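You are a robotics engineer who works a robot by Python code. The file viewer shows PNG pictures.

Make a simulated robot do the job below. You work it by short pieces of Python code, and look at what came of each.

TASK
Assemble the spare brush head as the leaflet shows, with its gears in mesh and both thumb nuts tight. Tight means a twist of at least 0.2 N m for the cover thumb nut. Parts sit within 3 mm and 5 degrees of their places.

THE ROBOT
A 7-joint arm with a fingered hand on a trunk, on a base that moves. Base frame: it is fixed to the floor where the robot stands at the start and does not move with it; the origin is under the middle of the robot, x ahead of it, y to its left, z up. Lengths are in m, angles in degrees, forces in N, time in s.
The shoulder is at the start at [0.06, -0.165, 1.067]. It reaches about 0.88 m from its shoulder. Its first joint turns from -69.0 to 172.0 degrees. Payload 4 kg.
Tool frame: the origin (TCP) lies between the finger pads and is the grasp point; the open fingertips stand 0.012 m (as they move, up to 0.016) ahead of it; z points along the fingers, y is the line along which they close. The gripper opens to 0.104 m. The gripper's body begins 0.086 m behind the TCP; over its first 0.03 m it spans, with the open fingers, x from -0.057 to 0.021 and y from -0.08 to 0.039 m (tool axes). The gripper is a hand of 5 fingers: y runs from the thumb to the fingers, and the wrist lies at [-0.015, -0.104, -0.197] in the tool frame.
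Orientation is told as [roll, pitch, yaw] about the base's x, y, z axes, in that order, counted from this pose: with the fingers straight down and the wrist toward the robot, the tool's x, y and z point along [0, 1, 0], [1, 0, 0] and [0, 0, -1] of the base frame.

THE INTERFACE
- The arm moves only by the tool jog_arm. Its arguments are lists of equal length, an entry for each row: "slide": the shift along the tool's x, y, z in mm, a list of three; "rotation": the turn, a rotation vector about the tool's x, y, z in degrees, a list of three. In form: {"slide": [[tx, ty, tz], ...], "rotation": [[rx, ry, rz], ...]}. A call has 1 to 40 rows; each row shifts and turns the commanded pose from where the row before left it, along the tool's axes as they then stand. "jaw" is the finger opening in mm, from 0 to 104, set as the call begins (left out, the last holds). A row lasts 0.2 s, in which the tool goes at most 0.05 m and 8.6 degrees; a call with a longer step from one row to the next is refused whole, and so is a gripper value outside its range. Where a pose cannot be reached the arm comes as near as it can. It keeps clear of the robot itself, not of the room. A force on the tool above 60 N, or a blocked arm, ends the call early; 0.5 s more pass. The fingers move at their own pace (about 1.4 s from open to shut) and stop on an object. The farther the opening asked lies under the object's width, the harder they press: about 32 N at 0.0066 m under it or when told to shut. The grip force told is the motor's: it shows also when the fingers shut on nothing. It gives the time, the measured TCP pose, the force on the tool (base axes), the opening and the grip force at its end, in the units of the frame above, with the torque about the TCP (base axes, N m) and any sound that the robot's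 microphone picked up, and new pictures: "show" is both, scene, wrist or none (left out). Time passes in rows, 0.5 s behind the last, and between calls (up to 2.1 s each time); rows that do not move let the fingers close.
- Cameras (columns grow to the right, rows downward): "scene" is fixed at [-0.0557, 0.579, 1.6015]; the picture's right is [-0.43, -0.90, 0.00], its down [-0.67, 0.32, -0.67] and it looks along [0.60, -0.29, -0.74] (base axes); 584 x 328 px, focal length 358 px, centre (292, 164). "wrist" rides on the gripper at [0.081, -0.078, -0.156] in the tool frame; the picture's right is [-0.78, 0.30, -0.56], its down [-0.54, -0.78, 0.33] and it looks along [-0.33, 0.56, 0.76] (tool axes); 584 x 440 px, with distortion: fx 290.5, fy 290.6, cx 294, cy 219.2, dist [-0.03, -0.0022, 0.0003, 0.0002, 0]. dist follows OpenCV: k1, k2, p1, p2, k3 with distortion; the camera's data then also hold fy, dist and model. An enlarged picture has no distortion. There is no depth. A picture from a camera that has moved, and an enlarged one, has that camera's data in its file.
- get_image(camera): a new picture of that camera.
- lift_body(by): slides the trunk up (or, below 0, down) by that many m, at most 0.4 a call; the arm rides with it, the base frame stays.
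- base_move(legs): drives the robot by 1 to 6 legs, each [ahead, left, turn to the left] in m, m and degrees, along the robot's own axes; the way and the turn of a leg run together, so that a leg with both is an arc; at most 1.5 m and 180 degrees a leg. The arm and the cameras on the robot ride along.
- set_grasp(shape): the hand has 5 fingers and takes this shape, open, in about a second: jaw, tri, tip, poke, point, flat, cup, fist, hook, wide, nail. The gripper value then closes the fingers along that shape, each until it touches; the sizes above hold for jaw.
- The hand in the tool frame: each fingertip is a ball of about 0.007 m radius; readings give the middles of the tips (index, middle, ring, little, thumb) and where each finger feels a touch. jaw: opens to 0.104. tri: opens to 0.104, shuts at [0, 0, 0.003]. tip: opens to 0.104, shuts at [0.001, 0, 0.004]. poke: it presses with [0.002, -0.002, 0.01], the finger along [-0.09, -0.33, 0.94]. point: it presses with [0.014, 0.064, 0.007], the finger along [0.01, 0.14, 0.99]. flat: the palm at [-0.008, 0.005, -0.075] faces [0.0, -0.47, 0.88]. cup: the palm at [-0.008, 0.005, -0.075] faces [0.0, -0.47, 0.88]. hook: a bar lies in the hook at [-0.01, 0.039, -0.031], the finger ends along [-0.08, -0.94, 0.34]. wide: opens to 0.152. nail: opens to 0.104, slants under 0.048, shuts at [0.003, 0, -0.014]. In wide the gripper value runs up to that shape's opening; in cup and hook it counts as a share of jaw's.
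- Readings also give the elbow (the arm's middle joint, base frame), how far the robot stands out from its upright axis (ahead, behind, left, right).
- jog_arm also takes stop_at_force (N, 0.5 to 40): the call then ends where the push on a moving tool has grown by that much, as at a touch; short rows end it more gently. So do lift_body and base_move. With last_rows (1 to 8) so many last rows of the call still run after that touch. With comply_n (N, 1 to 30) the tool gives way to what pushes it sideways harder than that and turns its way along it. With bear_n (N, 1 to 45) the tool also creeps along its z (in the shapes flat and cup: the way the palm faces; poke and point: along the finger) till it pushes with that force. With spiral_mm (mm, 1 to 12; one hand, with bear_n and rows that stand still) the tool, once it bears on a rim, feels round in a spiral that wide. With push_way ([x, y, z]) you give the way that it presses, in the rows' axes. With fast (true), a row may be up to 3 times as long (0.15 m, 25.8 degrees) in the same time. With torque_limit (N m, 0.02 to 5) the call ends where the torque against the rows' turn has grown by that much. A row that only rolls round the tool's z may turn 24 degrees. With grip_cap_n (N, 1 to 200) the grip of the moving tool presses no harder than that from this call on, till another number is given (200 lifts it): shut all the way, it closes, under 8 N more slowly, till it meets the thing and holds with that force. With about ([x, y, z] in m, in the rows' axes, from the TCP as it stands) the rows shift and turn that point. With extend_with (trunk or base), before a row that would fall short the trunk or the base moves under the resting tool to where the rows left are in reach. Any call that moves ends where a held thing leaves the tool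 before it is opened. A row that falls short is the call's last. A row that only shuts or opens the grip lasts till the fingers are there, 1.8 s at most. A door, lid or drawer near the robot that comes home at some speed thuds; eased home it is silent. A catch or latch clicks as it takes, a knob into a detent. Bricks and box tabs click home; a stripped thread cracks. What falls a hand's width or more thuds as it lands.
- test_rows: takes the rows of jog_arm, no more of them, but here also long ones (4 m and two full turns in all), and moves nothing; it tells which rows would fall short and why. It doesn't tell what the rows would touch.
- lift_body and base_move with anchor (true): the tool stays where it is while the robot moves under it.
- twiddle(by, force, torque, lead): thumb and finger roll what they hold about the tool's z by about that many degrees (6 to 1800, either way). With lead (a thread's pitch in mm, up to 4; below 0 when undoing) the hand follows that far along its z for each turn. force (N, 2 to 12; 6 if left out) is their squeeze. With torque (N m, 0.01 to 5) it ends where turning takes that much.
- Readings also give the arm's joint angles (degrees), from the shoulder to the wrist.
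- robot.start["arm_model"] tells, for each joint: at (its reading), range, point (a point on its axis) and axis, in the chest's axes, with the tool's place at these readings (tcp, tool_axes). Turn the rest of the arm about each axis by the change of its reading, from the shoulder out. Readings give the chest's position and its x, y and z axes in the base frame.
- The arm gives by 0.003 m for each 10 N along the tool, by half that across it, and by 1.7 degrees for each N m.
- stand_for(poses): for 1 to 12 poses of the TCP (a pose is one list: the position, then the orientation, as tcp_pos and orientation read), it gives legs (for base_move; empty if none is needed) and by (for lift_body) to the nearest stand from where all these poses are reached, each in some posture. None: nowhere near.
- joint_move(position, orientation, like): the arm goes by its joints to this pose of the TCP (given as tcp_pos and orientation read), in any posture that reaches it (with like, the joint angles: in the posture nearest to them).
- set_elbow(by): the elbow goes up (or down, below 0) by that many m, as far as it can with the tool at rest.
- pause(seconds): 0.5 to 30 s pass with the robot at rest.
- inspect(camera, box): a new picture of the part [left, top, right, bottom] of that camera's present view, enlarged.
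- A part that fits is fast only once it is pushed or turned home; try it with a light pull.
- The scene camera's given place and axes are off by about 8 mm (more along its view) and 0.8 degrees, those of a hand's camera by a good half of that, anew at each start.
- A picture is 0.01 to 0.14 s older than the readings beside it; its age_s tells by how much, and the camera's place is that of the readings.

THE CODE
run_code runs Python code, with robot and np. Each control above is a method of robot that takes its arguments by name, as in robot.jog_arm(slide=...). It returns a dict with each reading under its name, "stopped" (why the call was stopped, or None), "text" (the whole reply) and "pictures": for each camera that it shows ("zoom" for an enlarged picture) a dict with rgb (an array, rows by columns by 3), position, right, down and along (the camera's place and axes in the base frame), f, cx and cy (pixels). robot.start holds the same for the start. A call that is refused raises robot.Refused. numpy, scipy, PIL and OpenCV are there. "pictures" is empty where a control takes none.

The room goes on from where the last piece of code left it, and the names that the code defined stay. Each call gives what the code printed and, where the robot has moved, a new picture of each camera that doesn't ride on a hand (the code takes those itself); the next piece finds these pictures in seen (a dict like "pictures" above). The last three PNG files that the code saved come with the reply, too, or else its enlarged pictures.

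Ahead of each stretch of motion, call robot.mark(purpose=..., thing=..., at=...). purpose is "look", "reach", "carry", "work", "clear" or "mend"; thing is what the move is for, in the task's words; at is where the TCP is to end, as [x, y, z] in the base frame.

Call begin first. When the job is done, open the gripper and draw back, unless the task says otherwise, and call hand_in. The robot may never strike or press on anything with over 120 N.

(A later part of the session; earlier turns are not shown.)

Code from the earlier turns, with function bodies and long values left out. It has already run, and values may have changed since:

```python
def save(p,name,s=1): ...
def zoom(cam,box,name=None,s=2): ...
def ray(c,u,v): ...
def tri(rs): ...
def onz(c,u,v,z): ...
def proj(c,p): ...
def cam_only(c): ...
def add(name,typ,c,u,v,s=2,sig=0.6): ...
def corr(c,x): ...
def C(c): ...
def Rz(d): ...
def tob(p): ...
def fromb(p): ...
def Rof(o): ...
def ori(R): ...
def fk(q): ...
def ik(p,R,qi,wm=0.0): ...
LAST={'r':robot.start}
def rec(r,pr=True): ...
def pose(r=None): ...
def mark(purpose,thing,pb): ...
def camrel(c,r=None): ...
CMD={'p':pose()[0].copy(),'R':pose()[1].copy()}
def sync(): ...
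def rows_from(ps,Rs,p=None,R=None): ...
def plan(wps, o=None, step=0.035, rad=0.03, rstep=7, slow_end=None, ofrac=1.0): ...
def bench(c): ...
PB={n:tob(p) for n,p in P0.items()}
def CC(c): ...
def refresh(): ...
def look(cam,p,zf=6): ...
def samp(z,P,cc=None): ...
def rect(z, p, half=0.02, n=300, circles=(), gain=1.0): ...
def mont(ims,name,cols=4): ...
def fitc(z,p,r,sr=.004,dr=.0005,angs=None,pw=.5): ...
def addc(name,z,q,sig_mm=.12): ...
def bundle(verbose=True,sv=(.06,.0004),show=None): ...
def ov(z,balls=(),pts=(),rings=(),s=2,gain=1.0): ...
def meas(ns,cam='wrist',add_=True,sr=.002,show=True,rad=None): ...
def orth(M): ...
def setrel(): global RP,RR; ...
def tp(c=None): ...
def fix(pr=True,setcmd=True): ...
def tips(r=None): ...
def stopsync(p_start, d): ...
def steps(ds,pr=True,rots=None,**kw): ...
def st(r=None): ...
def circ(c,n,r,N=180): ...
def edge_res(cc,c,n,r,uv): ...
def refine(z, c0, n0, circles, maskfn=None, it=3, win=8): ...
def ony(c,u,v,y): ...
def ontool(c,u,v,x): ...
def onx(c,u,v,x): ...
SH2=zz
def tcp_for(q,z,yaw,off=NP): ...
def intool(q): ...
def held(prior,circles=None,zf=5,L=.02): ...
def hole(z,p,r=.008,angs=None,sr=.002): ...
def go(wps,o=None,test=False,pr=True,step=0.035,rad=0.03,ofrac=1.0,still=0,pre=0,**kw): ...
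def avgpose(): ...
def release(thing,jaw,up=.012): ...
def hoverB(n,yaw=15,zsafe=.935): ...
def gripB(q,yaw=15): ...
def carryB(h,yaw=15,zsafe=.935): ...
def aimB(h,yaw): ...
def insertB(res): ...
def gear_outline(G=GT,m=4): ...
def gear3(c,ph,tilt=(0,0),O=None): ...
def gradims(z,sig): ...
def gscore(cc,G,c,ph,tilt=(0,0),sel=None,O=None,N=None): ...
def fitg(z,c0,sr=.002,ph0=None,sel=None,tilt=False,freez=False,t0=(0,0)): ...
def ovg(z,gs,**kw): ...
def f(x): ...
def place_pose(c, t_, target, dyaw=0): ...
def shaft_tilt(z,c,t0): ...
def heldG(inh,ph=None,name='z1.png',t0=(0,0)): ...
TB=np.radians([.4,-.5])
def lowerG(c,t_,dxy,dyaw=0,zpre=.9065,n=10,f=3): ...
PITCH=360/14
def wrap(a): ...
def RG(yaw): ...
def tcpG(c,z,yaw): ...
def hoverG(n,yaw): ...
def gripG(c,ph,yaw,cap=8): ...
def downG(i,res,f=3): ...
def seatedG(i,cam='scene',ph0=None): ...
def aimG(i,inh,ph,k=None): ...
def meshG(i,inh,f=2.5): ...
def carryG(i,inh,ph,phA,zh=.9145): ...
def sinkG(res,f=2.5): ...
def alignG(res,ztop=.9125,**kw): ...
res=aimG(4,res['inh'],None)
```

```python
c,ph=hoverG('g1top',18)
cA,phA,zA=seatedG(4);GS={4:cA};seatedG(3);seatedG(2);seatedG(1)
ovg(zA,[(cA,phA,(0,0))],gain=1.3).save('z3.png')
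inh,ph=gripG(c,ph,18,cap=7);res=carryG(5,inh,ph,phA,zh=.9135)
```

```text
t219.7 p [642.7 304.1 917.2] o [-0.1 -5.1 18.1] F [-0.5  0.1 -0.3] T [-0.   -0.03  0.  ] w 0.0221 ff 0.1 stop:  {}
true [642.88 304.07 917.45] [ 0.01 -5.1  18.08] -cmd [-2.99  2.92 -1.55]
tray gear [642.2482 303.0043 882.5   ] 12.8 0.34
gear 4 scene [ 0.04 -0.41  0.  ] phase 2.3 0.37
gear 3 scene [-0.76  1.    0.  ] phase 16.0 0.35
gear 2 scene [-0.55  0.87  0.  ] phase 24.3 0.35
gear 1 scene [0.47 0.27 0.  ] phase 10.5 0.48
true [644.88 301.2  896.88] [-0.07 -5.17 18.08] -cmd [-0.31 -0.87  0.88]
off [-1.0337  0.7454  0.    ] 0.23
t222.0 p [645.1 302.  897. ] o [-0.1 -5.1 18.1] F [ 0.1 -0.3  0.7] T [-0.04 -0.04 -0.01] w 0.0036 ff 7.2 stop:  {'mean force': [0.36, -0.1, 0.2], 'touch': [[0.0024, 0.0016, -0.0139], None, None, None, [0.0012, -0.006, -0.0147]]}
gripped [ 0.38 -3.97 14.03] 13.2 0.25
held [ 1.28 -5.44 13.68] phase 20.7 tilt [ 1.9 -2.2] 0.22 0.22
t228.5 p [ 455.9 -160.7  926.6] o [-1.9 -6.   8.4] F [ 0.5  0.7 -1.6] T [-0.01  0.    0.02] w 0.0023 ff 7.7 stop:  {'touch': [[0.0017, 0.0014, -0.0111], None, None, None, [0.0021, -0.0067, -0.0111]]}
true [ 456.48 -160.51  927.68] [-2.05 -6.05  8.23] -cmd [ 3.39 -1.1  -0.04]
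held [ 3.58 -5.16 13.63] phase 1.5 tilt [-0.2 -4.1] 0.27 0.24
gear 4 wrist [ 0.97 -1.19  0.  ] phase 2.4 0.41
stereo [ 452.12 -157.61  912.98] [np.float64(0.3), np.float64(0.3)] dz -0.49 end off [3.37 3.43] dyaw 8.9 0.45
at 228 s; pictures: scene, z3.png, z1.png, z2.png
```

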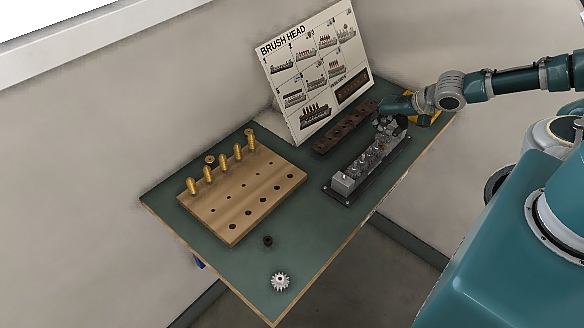

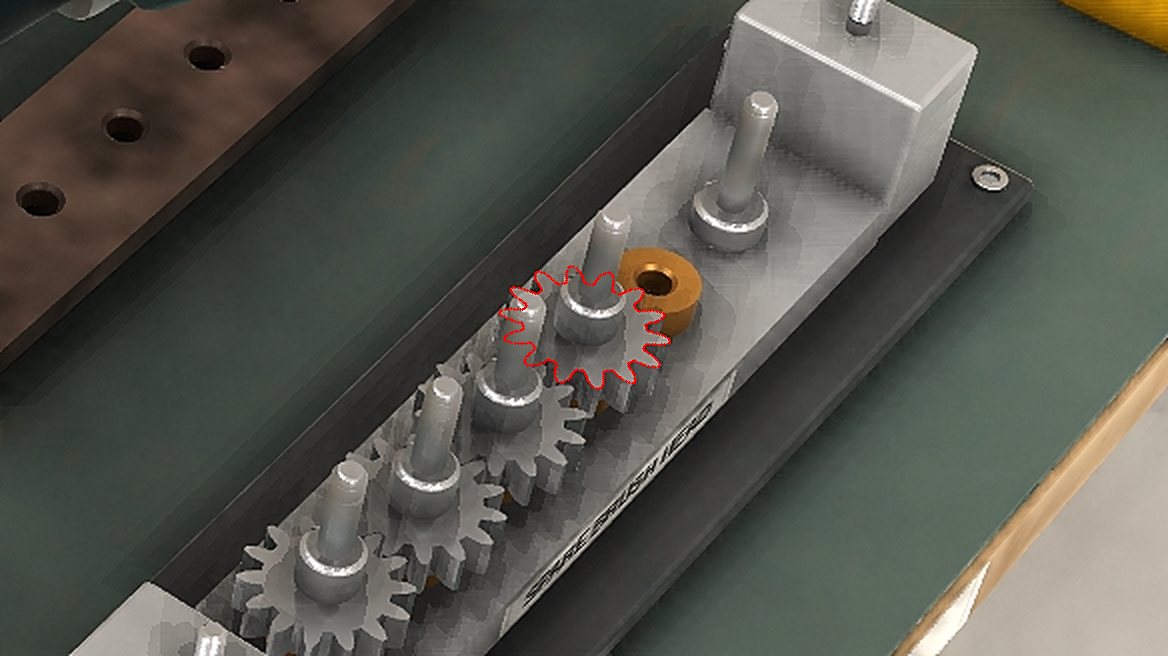

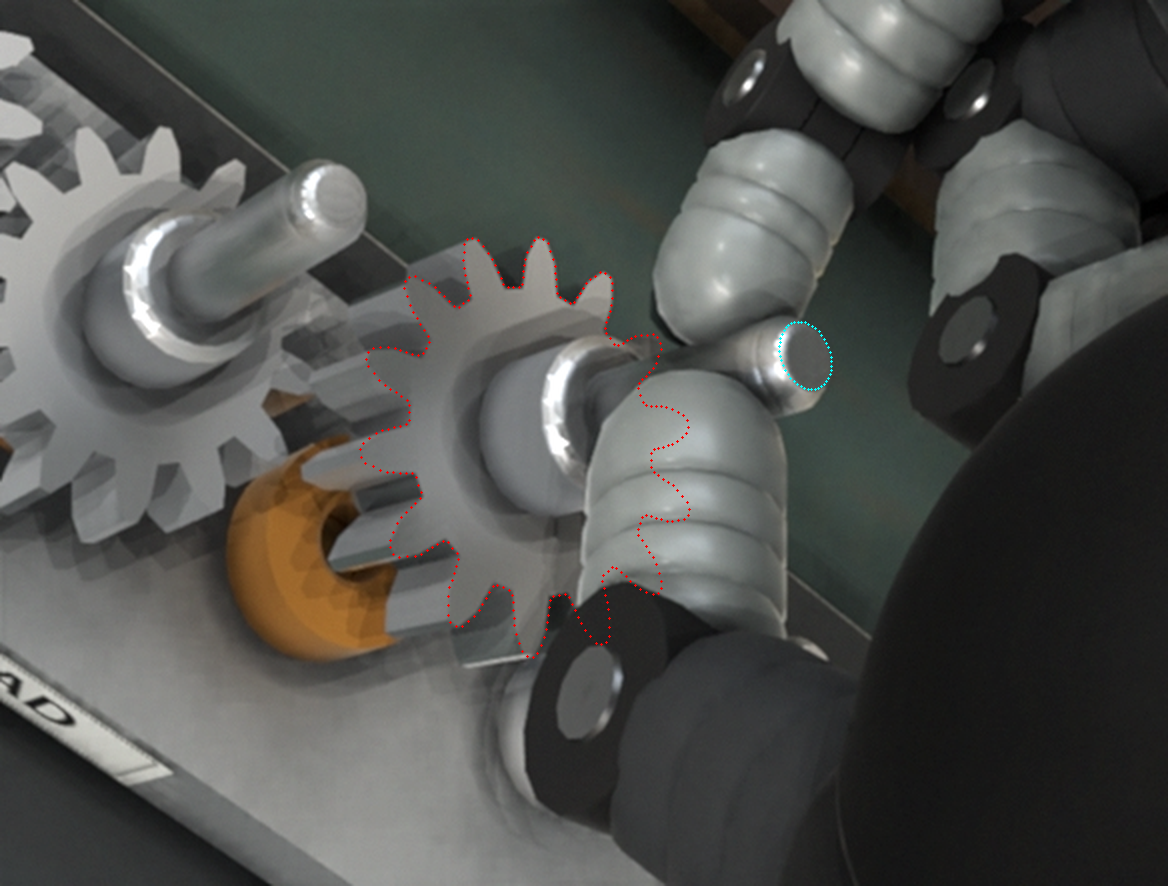

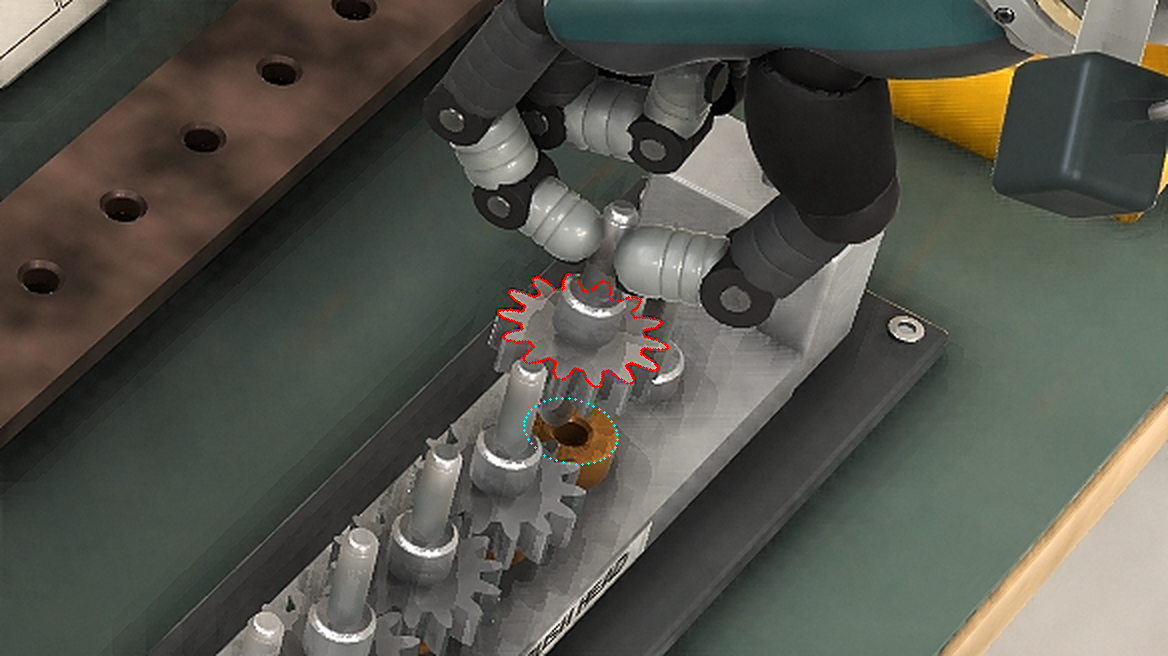

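```python
alignG(res,ztop=.9122);print(LAST['r']['joint angles']);res=aimG(5,res['inh'],None)
if np.linalg.norm(res['d'])<.003 and abs(res['dy'])<4 and np.degrees(np.linalg.norm(res['t']-TB))<2.5:
    ok=sinkG(res);print(ok)
    zs=look('scene',PB['k5']+[0,0,.015],6);ov(zs,gain=1.3).save('z2.png')
```

```text
t230.2 p [ 452.6 -159.7  926.3] o [-5.2 -4.9 17.6] F [ 0.5 -0.6 -1. ] T [-0.01  0.01 -0.03] w 0.0023 ff 7.4 stop:  {'touch': [[0.0018, 0.0009, -0.0109], None, None, None, [0.0024, -0.0078, -0.0112]]}
[69.7, 100.3, -103.6, 109.2, 81.4, -15.0, -7.8]
held [ 3.73 -4.96 14.11] phase 10.4 tilt [ 1.2 -2.4] 0.27 0.29
gear 4 wrist [-0.69 -1.66  0.  ] phase 2.4 0.42
stereo [ 448.33 -158.15  910.51] [np.float64(0.1), np.float64(0.1)] dz -0.88 end off [-1.11  2.01] dyaw 0.1 0.42
t233.9 p [ 453.5 -161.6  905.8] o [-7.3 -5.  17.8] F [-0.5 -0.4  0.4] T [-0.01  0.02  0.01] w 0.0023 ff 7.2 stop: stopped in row 16: the force on the tool changed by as much as was asked; the commanded po {'touch': [[0.0024, 0.0016, -0.01], None, None, None, [0.0021, -0.0072, -0.0097]]}
true [ 453.73 -160.74  906.36] [-7.35 -5.13 17.74] -cmd [  2.52  -0.48 -19.78]
held [ 3.69 -5.01 14.98] phase 12.7 tilt [ 1.8 -1.7] 0.3 0.27
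gear top [ 449.751  -160.1824  890.6486]
True
at 234 s; pictures: scene, z1.png, z2.png
```

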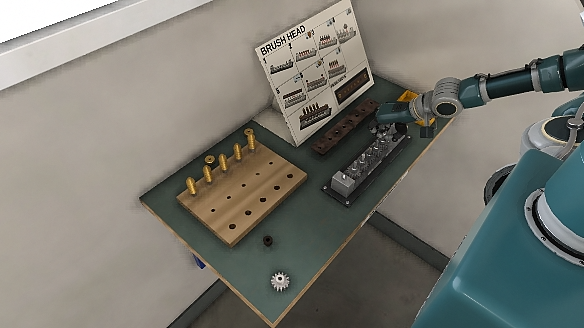

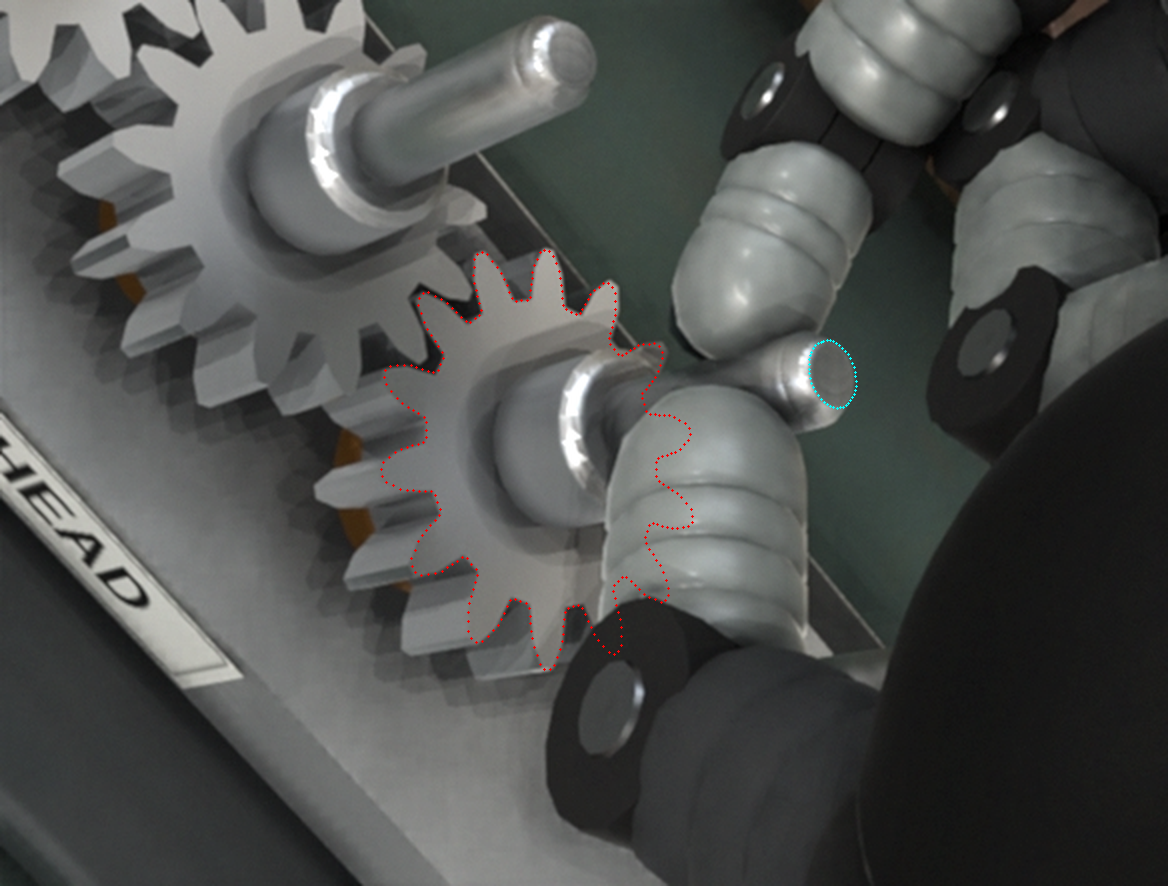

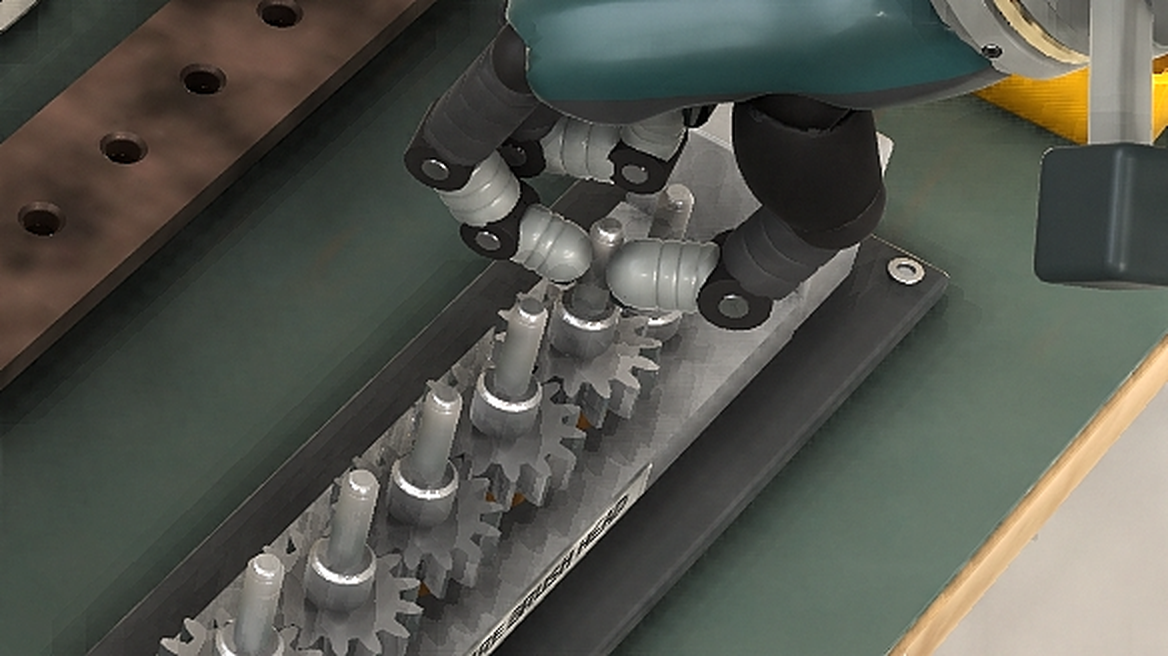

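```python
zs=look('scene',PB['wg']-[0,0,.008])
q,r_,s_=fitc(zs,PB['wg'],.009,sr=.001);print(q,r_)
for zz in(.8605,.8615,.8625):
    c,ph,t_,s_=fitg(zs,np.r_[q[:2],zz],sr=.001);print(zz,np.round((c-q)*1000,2),ph,s_)
c,ph,t_,s_=fitg(zs,np.r_[q[:2],.8615],sr=.001);ovg(zs,[(c,ph,t_)],rings=[(q,.009)],s=4).crop((600,200,1768,1100)).save('z1.png')
CMD['p'],CMD['R']=avgpose();p=CMD['p'].copy()
for yw in(0,10):
    t=tcp_for(PB['wg'],.88,yw)
    print(go([[p[0],p[1],.955],[t[0]+.01,t[1]-.02,.94],t],[0,0,yw],rad=.025,step=.04,test=True))
```

```text
[0.4013 0.3219 0.8716] 0.00900383187691165
0.8605 [ -0.27   0.36 -11.11] 11.611570549036209 0.8210535790005835
0.8615 [ -0.59   0.68 -10.11] 11.630397120516363 0.8223393569836214
0.8625 [-0.9   0.99 -9.11] 11.624301850505013 0.8225914229199027
every row is in reach
fingertips at the last pose, as now bent (base frame): [[0.247, 0.459, 0.89], [0.244, 0.445, 0.935], [0.249, 0.429, 0.943], [0.252, 0.417, 0.947], [0.231, 0.451, 0.892]]
every row is in reach
fingertips at the last pose, as now bent (base frame): [[0.246, 0.46, 0.89], [0.246, 0.446, 0.935], [0.253, 0.431, 0.943], [0.258, 0.42, 0.947], [0.231, 0.45, 0.892]]
at 234 s; pictures: scene, z1.png
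```

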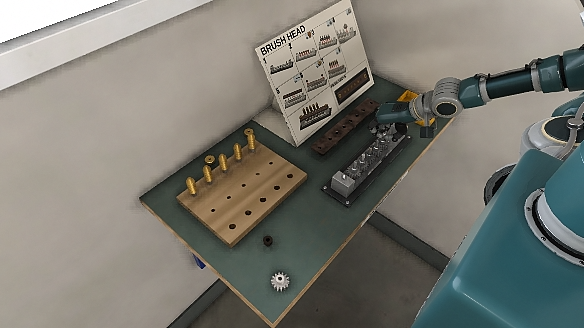

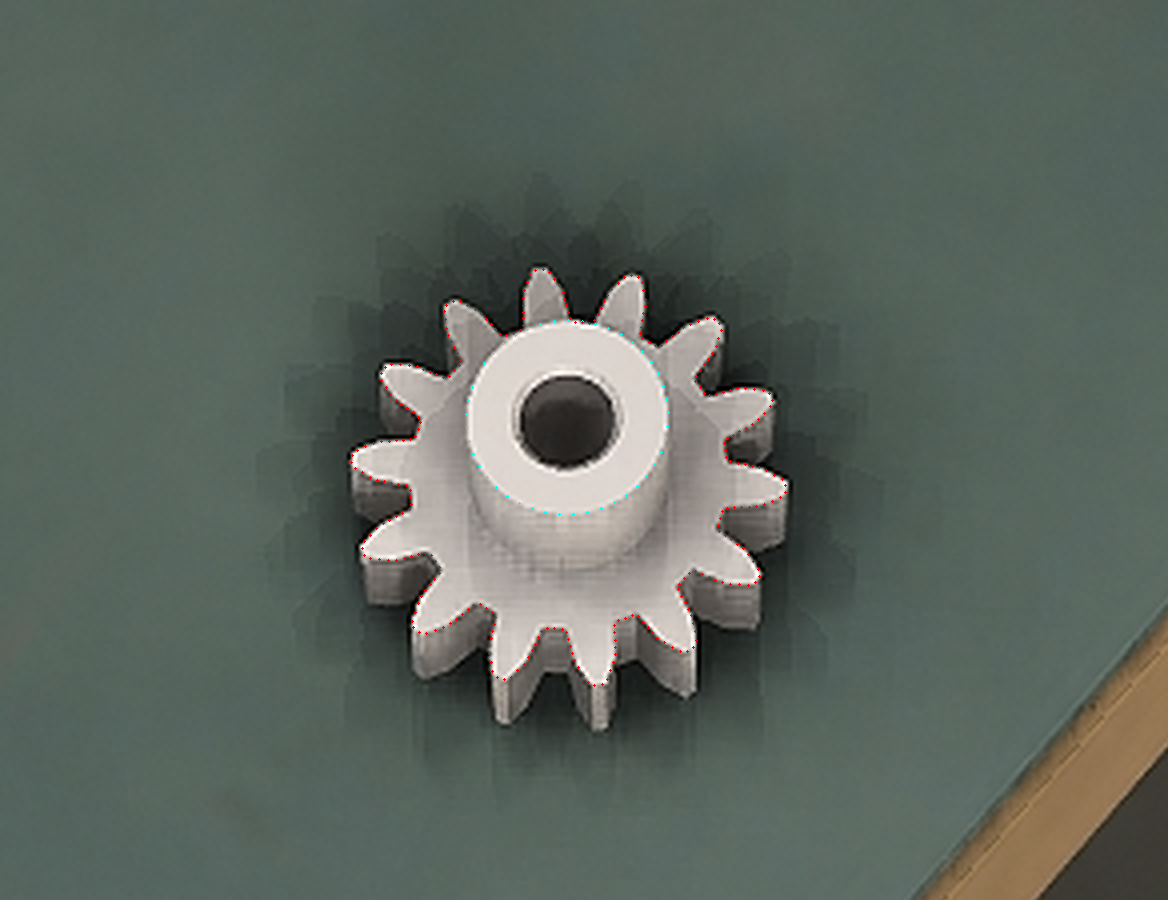

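```python
CMD['p'],CMD['R']=avgpose();p=CMD['p'].copy();t=tcp_for(PB['wg'],.876,3)
mark('reach','white gear',[t[0],t[1],.855])
go([[p[0],p[1],.955],[t[0]+.01,t[1]-.02,.94],t],[0,0,3],rad=.025,step=.04,jaw=29,pre=2);fix(setcmd=False);print(LAST['r']['joint angles'],tob(LAST['r']['elbow']))
z=look('wrist',PB['wg'],4);q,r_,s_=fitc(z,PB['wg'],.009,sr=.003);c,ph,t_,s_=fitg(z,np.r_[q[:2],.8596],sr=.001);print(q*1000,c*1000,ph,intool(q))
ovg(z,[(c,ph,t_)],rings=[(q,.009)],gain=1.1).save('z1.png');WQ=q
for i in(5,4,3,2,1):GS[i]=seatedG(i)[0]
zs=look('scene',[.449,-.195,.9]);ZPOST=zs
for n,(p_,r) in {'posttop':([.449,-.1947,.9135],.0028),'collar':([.449,-.1947,.8795],.008),'stud2':([.449,-.2463,.9175],.002)}.items():
    q,r_,s_=fitc(zs,np.array(p_),r,sr=.002,dr=.0005);print(n,q*1000,r_,s_)
ov(zs,rings=[([.449,-.1947,.9135],.0028),([.449,-.1947,.8795],.008),([.449,-.2463,.9175],.002),([.449,-.2463,.902],.003)],s=4,gain=1.2).crop((800,100,1968,1000)).save('z2.png')
```

```text
t240.4 p [403.  320.8 873.1] o [-0.1  0.1  3. ] F [ 0.3 -0.1 -0.2] T [0.   0.01 0.01] w 0.0286 ff 0.1 stop:  {}
true [402.32 321.75 871.69] [-0.16  0.12  2.87] -cmd [-0.08  1.06 -4.31]
[60.8, 23.8, -108.5, 125.0, 15.1, -93.9, 106.8] [0.383  0.0007 1.1205]
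[400.4696 322.9183 871.6105] [400.4618 322.8889 859.6   ] 11.46027271822446 [ 1.26 -1.79  0.08]
gear 5 scene [-0.47  1.46  0.  ] phase 7.9 0.04
gear 4 scene [ 1.03 -1.21  0.  ] phase 2.9 0.11
gear 3 scene [-1.42  0.16  0.  ] phase 5.6 0.06
gear 2 scene [ 1.45 -0.37  0.  ] phase 21.0 0.12
gear 1 scene [ 1.23 -0.75  0.  ] phase 15.0 0.09
posttop [ 450.0347 -192.5589  913.5   ] 0.002482316428661605 0.07442143222427708
collar [ 447.4701 -195.8594  879.5   ] 0.007657371376418153 0.026809032862658757
stud2 [ 447.3157 -246.0214  917.5   ] 0.0017004677130368156 0.02921258519171544
at 240 s; pictures: scene, z1.png, z2.png
```

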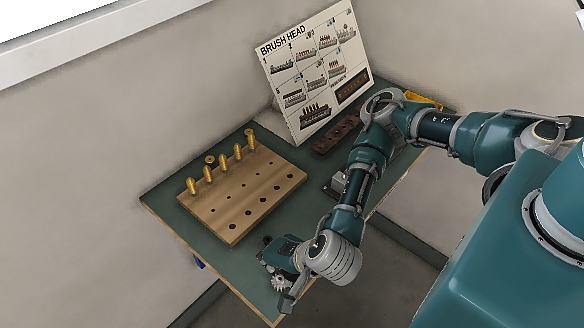

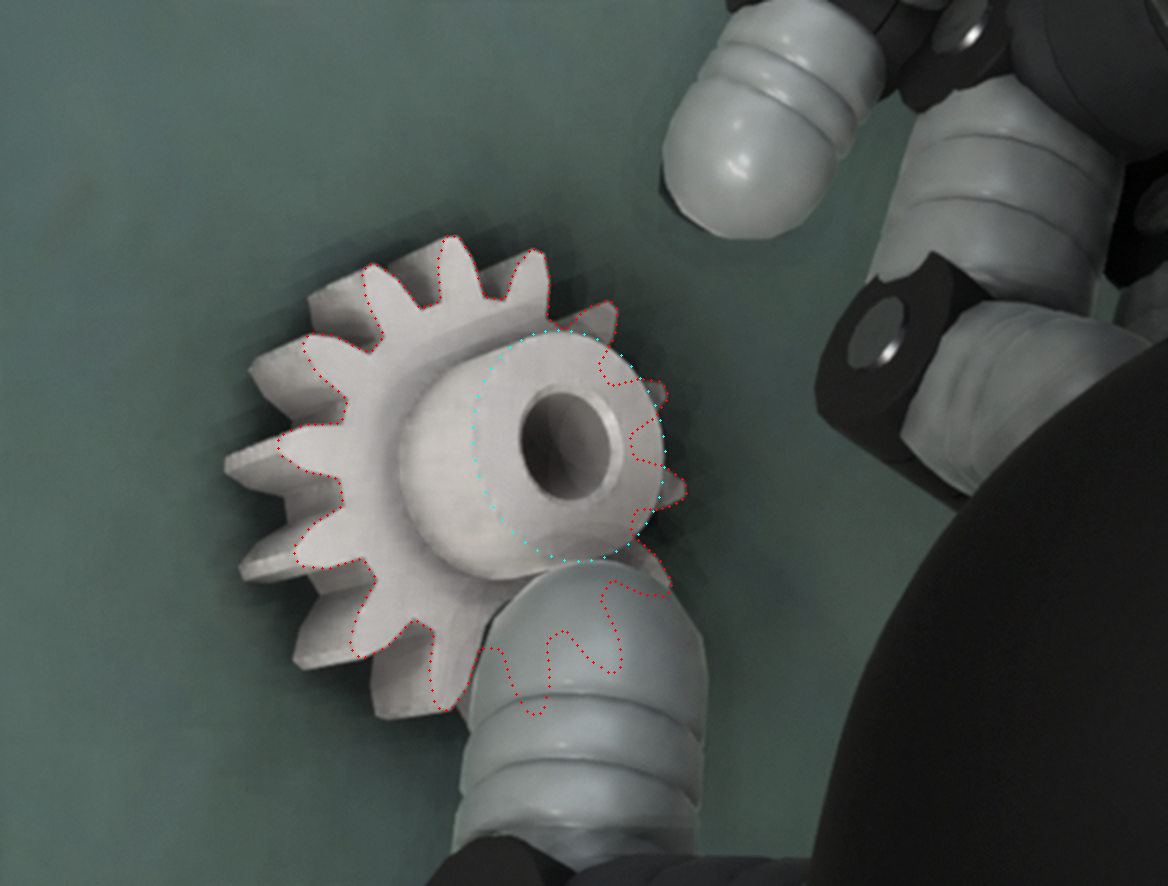

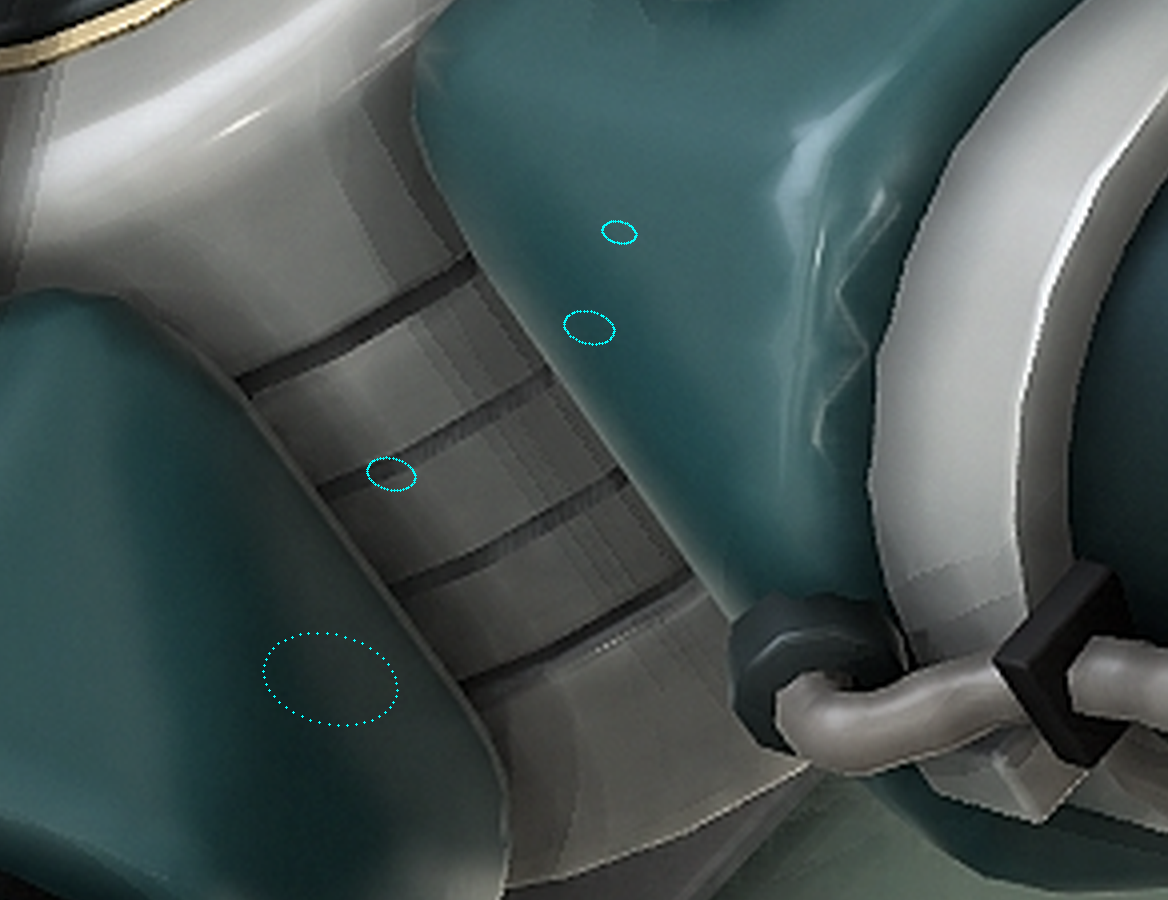

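```python
GS={}
CMD['p'],CMD['R']=tp();zerr=avgpose()[0][2]-CMD['p'][2]
t=tcp_for(WQ+[.0005*0,0,0],.8548-zerr,3,np.array([.0013,-.0006,0]))
go([t],[0,0,3],pr=False);fix(setcmd=False);st()
z=look('wrist',WQ,4);q,r_,s_=fitc(z,WQ,.009,sr=.003);e=intool(q);print(e,r_)
d=tp()[1]@np.r_[e[:2]/1000-[.0013,-.0006],0];d[2]=0
if np.linalg.norm(d)<.0005:d=d*0
r=steps([d,[0,0,0],[0,0,0],[0,0,0]],jaw=0,grip_cap_n=6);fix(setcmd=False)
z=look('wrist',WQ,4);c,ph,t_,s_=fitg(z,np.r_[q[:2],.8596],sr=.002);winh=intool(c)/1000;print(winh,ph,s_)
def heldW(inh,ph=None):
    Pt,Rt=tp();c0=Pt+Rt@inh;z=look('wrist',c0+[0,0,.005],4);t_=np.zeros(2)
    c,ph,t_,s_=fitg(z,c0,sr=.002,ph0=ph)
    for k in range(2):
        q,r_,s2=fitc(z,c+.012*np.r_[t_,1],.0049,sr=.0015,dr=.0002);t_=(q-c)[:2]/.012;c,ph,t_,s_=fitg(z,c,sr=0,ph0=ph,t0=t_)
    c2,ph2,t2,s3=fitg(z,c,sr=0,ph0=ph,t0=t_,tilt=True)
    print('held',intool(c),'phase',round(ph,1),'tilt',np.round(np.degrees(t_),1),np.round(np.degrees(t2),1),round(s_,2),round(r_*1000,2))
    ovg(z,[(c,ph,t_)],rings=[(q,.0049),(q,.009)],gain=1.2).save('z1.png');return c,ph,(t_+t2)/2,z
heldW(winh)
mark('carry','white gear',[.449,-.195,.886])
r=steps([[0,0,d] for d in(.002,.005,.008,.005)]);fix(setcmd=False)
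c,ph,t_,z=heldW(winh)
for zs in(SH2,zA):
  for n,(p_,r) in {'posttop':([.449,-.1947,.9135],.0028),'collar':([.449,-.1947,.8795],.008),'stud2':([.449,-.2463,.9175],.002)}.items():
    q,r_,s_=fitc(zs,np.array(p_),r,sr=.002,dr=.0005);print(n,q*1000,r_,s_)
ov(SH2,rings=[([.449,-.1947,.9135],.0028),([.449,-.1947,.8795],.008),([.449,-.2463,.9175],.002),([.449,-.2463,.902],.003)],s=4,gain=1.2).crop((700,200,1868,1100)).save('z2.png')
```

```text
true [401.32 320.25 856.53] [-0.25  0.03  2.94] -cmd [ 0.18 -1.4   2.44]
t241.3 p [401.7 319.5 855.5] o [-0.2  0.1  2.9] F [-0.1  0.   0. ] T [0.01 0.02 0.  ] w 0.0286 ff 0.0 stop:  {}
[  1.57  -1.31 -15.08] 0.00895767410534607
t243.4 p [401.9 320.3 856.3] o [-0.1  0.1  2.9] F [ 0.4 -0.1  1.8] T [-0.01 -0.02  0.02] w 0.01 ff 5.8 stop:  {'mean force': [-0.05, -0.02, 0.73], 'touch': [[0.0018, 0.007, -0.0097], None, None, None, [0.0035, -0.0103, -0.014]]}
true [401.35 321.63 856.97] [-0.17  0.07  2.9 ] -cmd [ 0.94 -0.25  2.88]
[ 0.001  -0.0008 -0.0026] 6.844947159624945 0.20699311920979777
held [ 0.82 -0.8  -2.63] phase 6.7 tilt [ 2.9 -0.4] [1.5 0.2] 0.2 4.8
t244.6 p [400.8 321.7 876.2] o [-0.1  0.1  3. ] F [ 0.8 -0.4  0.3] T [-0.01  0.01  0.03] w 0.0099 ff 6.1 stop:  {'touch': [[0.0034, 0.0067, -0.0118], None, None, None, [0.0035, -0.0088, -0.0153]]}
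true [401.56 322.46 876.98] [-0.1   0.06  2.94] -cmd [1.15 0.58 2.89]
held [ 0.92 -0.8  -2.63] phase 8.6 tilt [ 3.9 -1.7] [ 2.7 -2. ] 0.17 4.74
posttop [ 449.6397 -196.0102  913.5   ] 0.002732017490243458 0.22100760549632328
collar [ 449.4909 -195.702   879.5   ] 0.007559007984517503 0.18238595661854134
stud2 [ 450.1217 -246.5393  917.5   ] 0.002006169135798696 0.20759856348523584
posttop [ 449.4444 -195.8745  913.5   ] 0.0028774098725474185 0.19259976706073137
collar [ 448.9123 -193.7494  879.5   ] 0.008504902591770232 0.19837014700982233
stud2 [ 447.  -248.3  917.5] 0.00175 -0.0
at 245 s; pictures: scene, z1.png, z2.png
```

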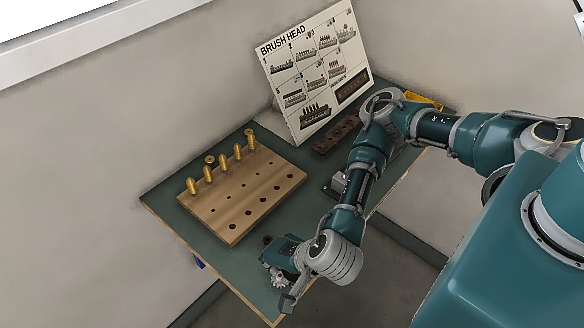

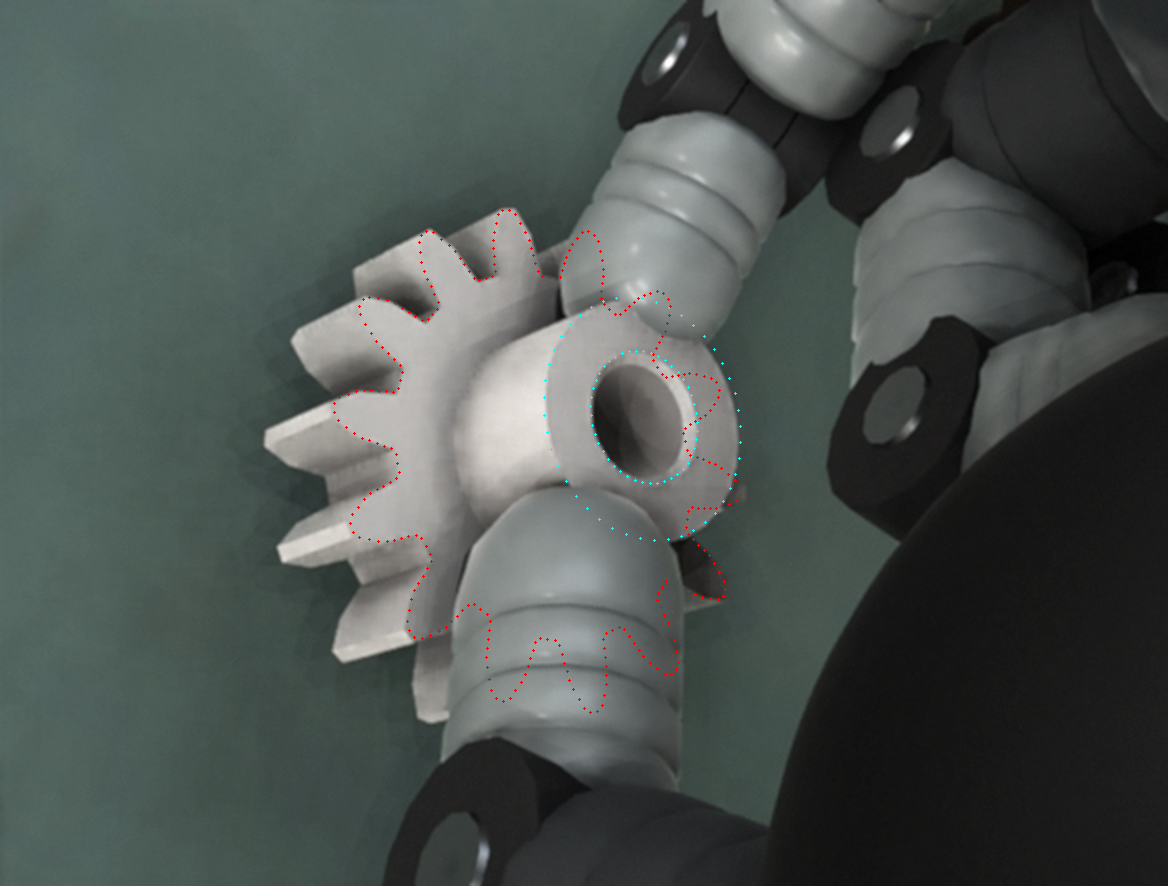

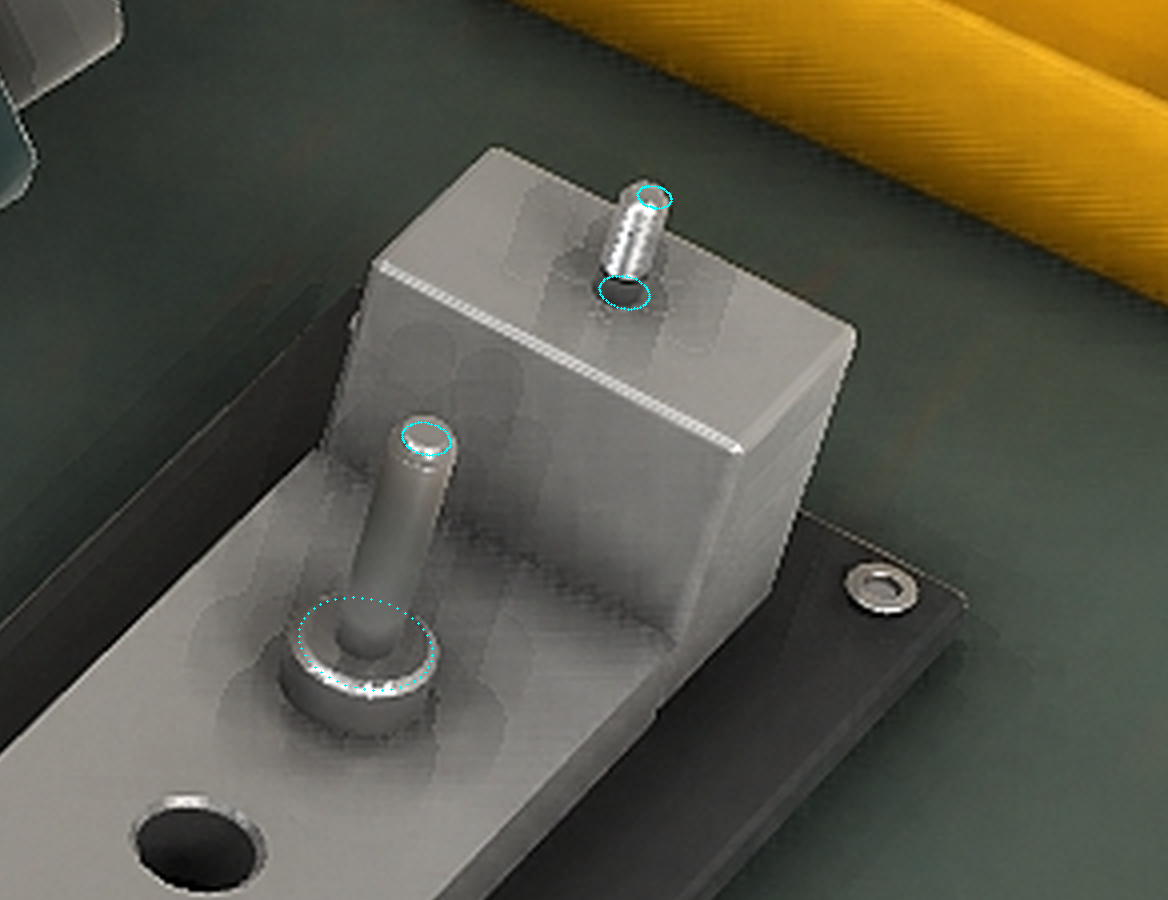

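```python
PB['k6']=np.array([.4491,-.1947,.8805])
winh=intool(c)/1000
dy=wrap(PITCH/2-12.5-ph)
if dy<0:dy+=PITCH
t,R=place_pose(c,t_,np.r_[PB['k6'][:2],.931],dy);print(dy,t,ori(R));CMD['p'],CMD['R']=tp();p=CMD['p'].copy()
go([[p[0],p[1]-.02,.96],[t[0],t[1]+.01,.965],t],R,rad=.025,step=.035,ofrac=.8);fix(setcmd=False)
def aimW(inh):
    k=PB['k6'];c,ph,t_,z=heldW(inh,None);cA,phA,zA=seatedG(5,'wrist')
    if 5 not in GS:GS[5]=seatedG(5,ph0=phA)[0]
    sh=GS[5]-cA
    zs=look('scene',c,6);cs_,phs,ts,s_=fitg(zs,c+sh,ph0=ph,t0=t_);ovg(zs,[(cs_,phs,ts),(GS[5],phA,(0,0))],rings=[(k,.009)],gain=1.2).save('z2.png')
    ow=CC(z)['position'];dw=(c-ow)/np.linalg.norm(c-ow);os_=CC(zs)['position'];ds=(cs_-os_)/np.linalg.norm(cs_-os_)
    P,e=tri([(ow+sh,dw),(os_,ds)]);dz=P[2]-c[2]
    dz=dz*.8;cw=c+dw*dz/dw[2];P=(cw+sh+cs_+ds*dz/ds[2])/2
    end=P[:2]-.0105*t_;dy=wrap(PITCH/2-phA-ph)
    print('stereo',np.round(P*1000,2),e,'dz',round(dz*1000,2),'end off',np.round((end-k[:2])*1000,2),'dyaw',round(dy,1),round(s_,2))
    return dict(c=cw,t=t_,d=k[:2]-P[:2],dy=dy,inh=intool(cw)/1000,ph=ph,P=P)
res=aimW(winh)
```

```text
17.450296900922364 [ 0.4503 -0.1953  0.9285] [-2.136  -3.1338 20.4442]
t246.9 p [409.  219.2 960.3] o [-0.7 -1.1  8.8] F [-0.6 -0.5 -0.2] T [0.01 0.01 0.01] w 0.0099 ff 6.2 stop:  {'touch': [[0.0026, 0.0067, -0.0125], None, None, None, [0.0029, -0.0094, -0.0157]], 'out of reach, approached as far as the arm can': 'row 9 (row 9: joint 4 at its end (1 is at the shoulder); short by 0.027 m and 1.0 degrees)'}
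true [408.7  220.   960.77] [-0.77 -1.19  8.81] -cmd [-41.64 415.32  32.32]
held [ 0.79 -0.81 -2.63] phase 14.5 tilt [ 2.9 -0.8] [1.4 0.2] 0.15 4.81
gear 5 wrist [1.19 1.97 0.  ] phase 15.8 0.03
gear 5 scene [ 0.2  -1.33  0.  ] phase 18.2 0.1
stereo [412.36 213.83 953.29] [np.float64(1.0), np.float64(1.0)] dz -10.08 end off [-37.14 408.59] dyaw 8.2 0.25
at 247 s; pictures: scene, z1.png, z2.png
```

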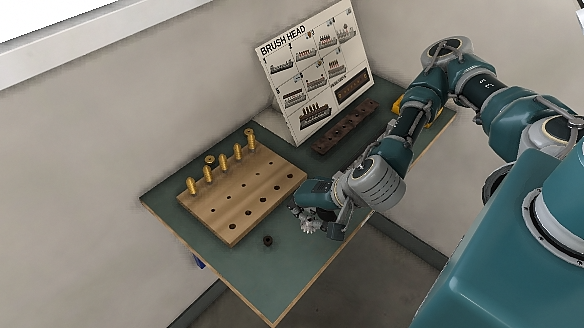

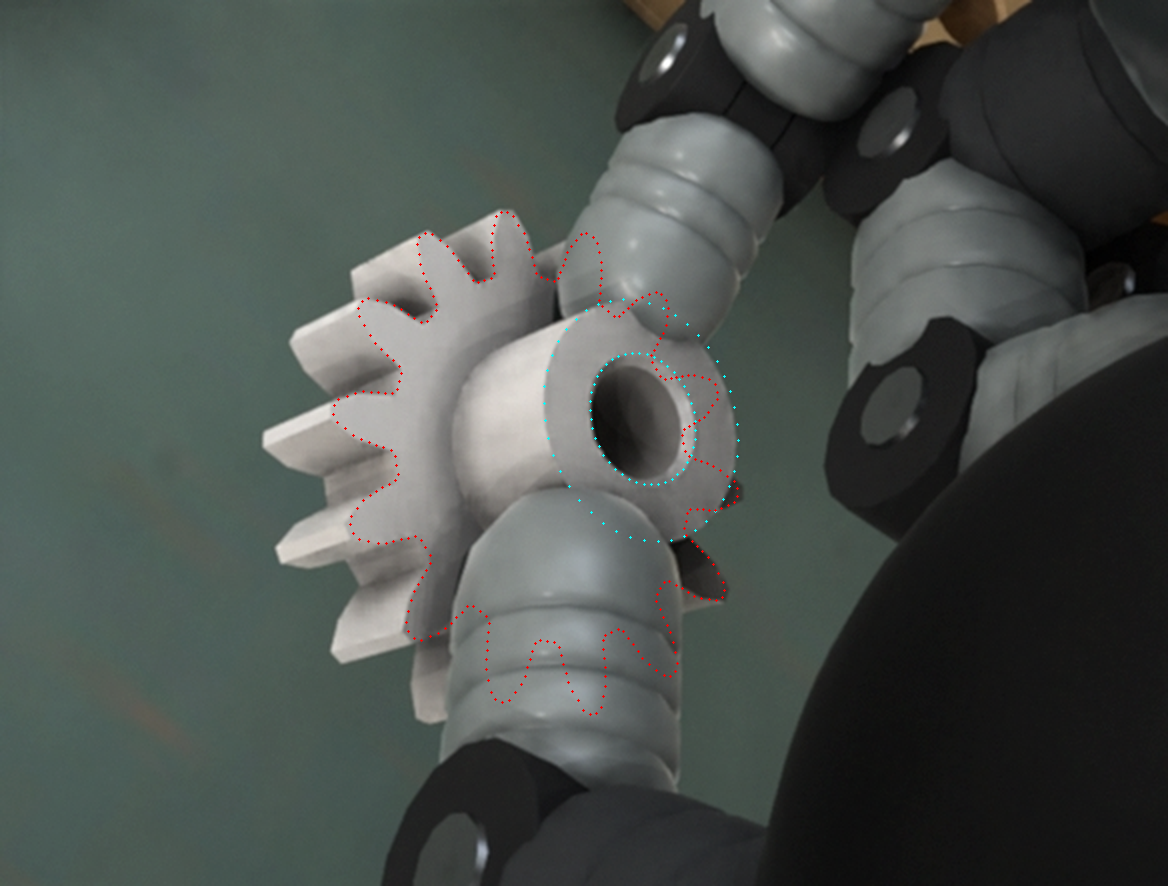

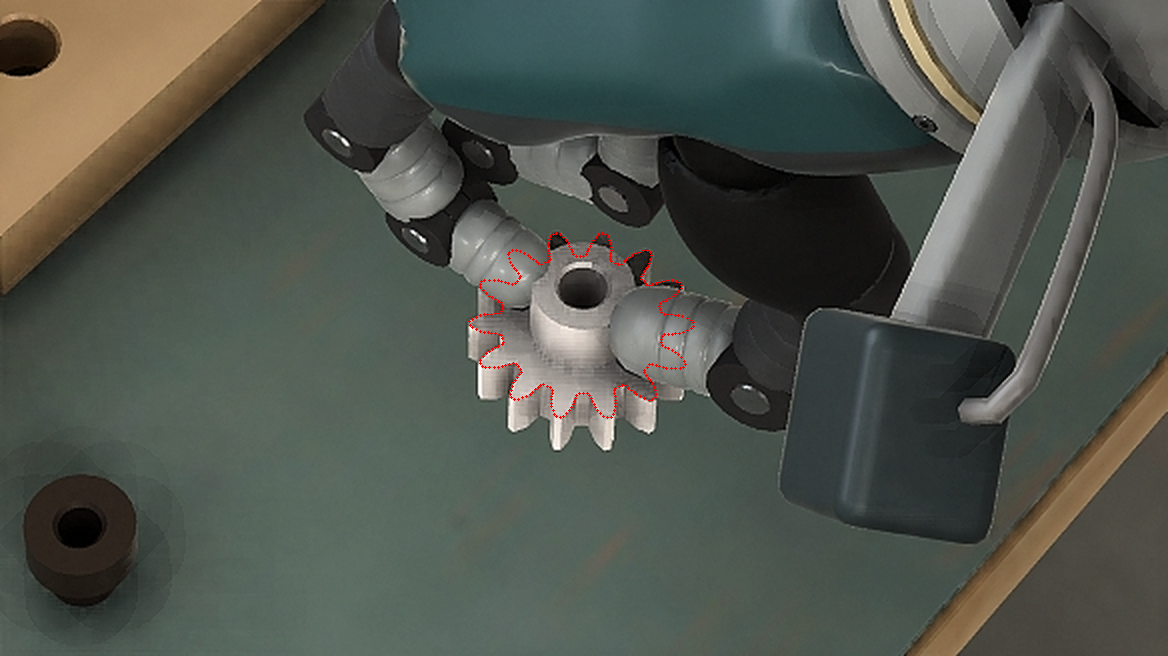

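```python
GS={}
def go(wps,o=None,test=False,pr=True,step=0.035,rad=0.03,ofrac=1.0,still=0,pre=0,**kw):
    ps,Rs=plan(wps,o,step,rad,ofrac=ofrac);sl,ro=rows_from(ps,Rs)
    sl=[[0,0,0]]*pre+sl+[[0,0,0]]*still;ro=[[0,0,0]]*pre+ro+[[0,0,0]]*still
    if test or np.linalg.norm(ps[-1]-CMD['p'])>.08:
        tx=robot.test_rows(slide=sl,rotation=ro)['text']
        if test: return tx
        if not tx.startswith('every row'): raise RuntimeError(tx)
    r=rec(robot.jog_arm(slide=sl,rotation=ro,**kw),pr)
    if r['stopped'] or 'out of reach' in r['text']: sync();print('!!',r['stopped'],'out of reach' in r['text'])
    else: CMD['p'],CMD['R']=ps[-1].copy(),Rs[-1].copy()
    return r
CMD['p'],CMD['R']=avgpose()
go([[.49,.13,.955],[.495,-.10,.96],[t[0],t[1]+.005,.962],t],R,rad=.04,step=.035,ofrac=.8);fix(setcmd=False)
res=aimW(winh)
```

```text
t251.9 p [ 452.6 -194.7  928.1] o [-2.4 -2.9 20.4] F [ 0.2  0.  -0.1] T [ 0.04 -0.02 -0.01] w 0.01 ff 5.9 stop:  {'touch': [[0.0027, 0.0069, -0.0117], None, None, None, [0.0026, -0.0092, -0.0159]]}
true [ 452.4  -194.57  927.77] [-2.47 -3.09 20.48] -cmd [ 2.06  0.75 -0.68]
held [ 1.03 -1.06 -2.65] phase 25.4 tilt [0.6 0.2] [-1.5  1.6] 0.13 4.94
gear 5 wrist [ 0.44 -0.89  0.  ] phase 13.0 0.48
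gear 5 scene [0.36 0.09 0.  ] phase 13.1 0.36
stereo [ 450.47 -192.92  931.11] [np.float64(0.3), np.float64(0.3)] dz 0.8 end off [1.45 1.62] dyaw 0.1 0.17
at 252 s; pictures: scene, z1.png, z2.png
```

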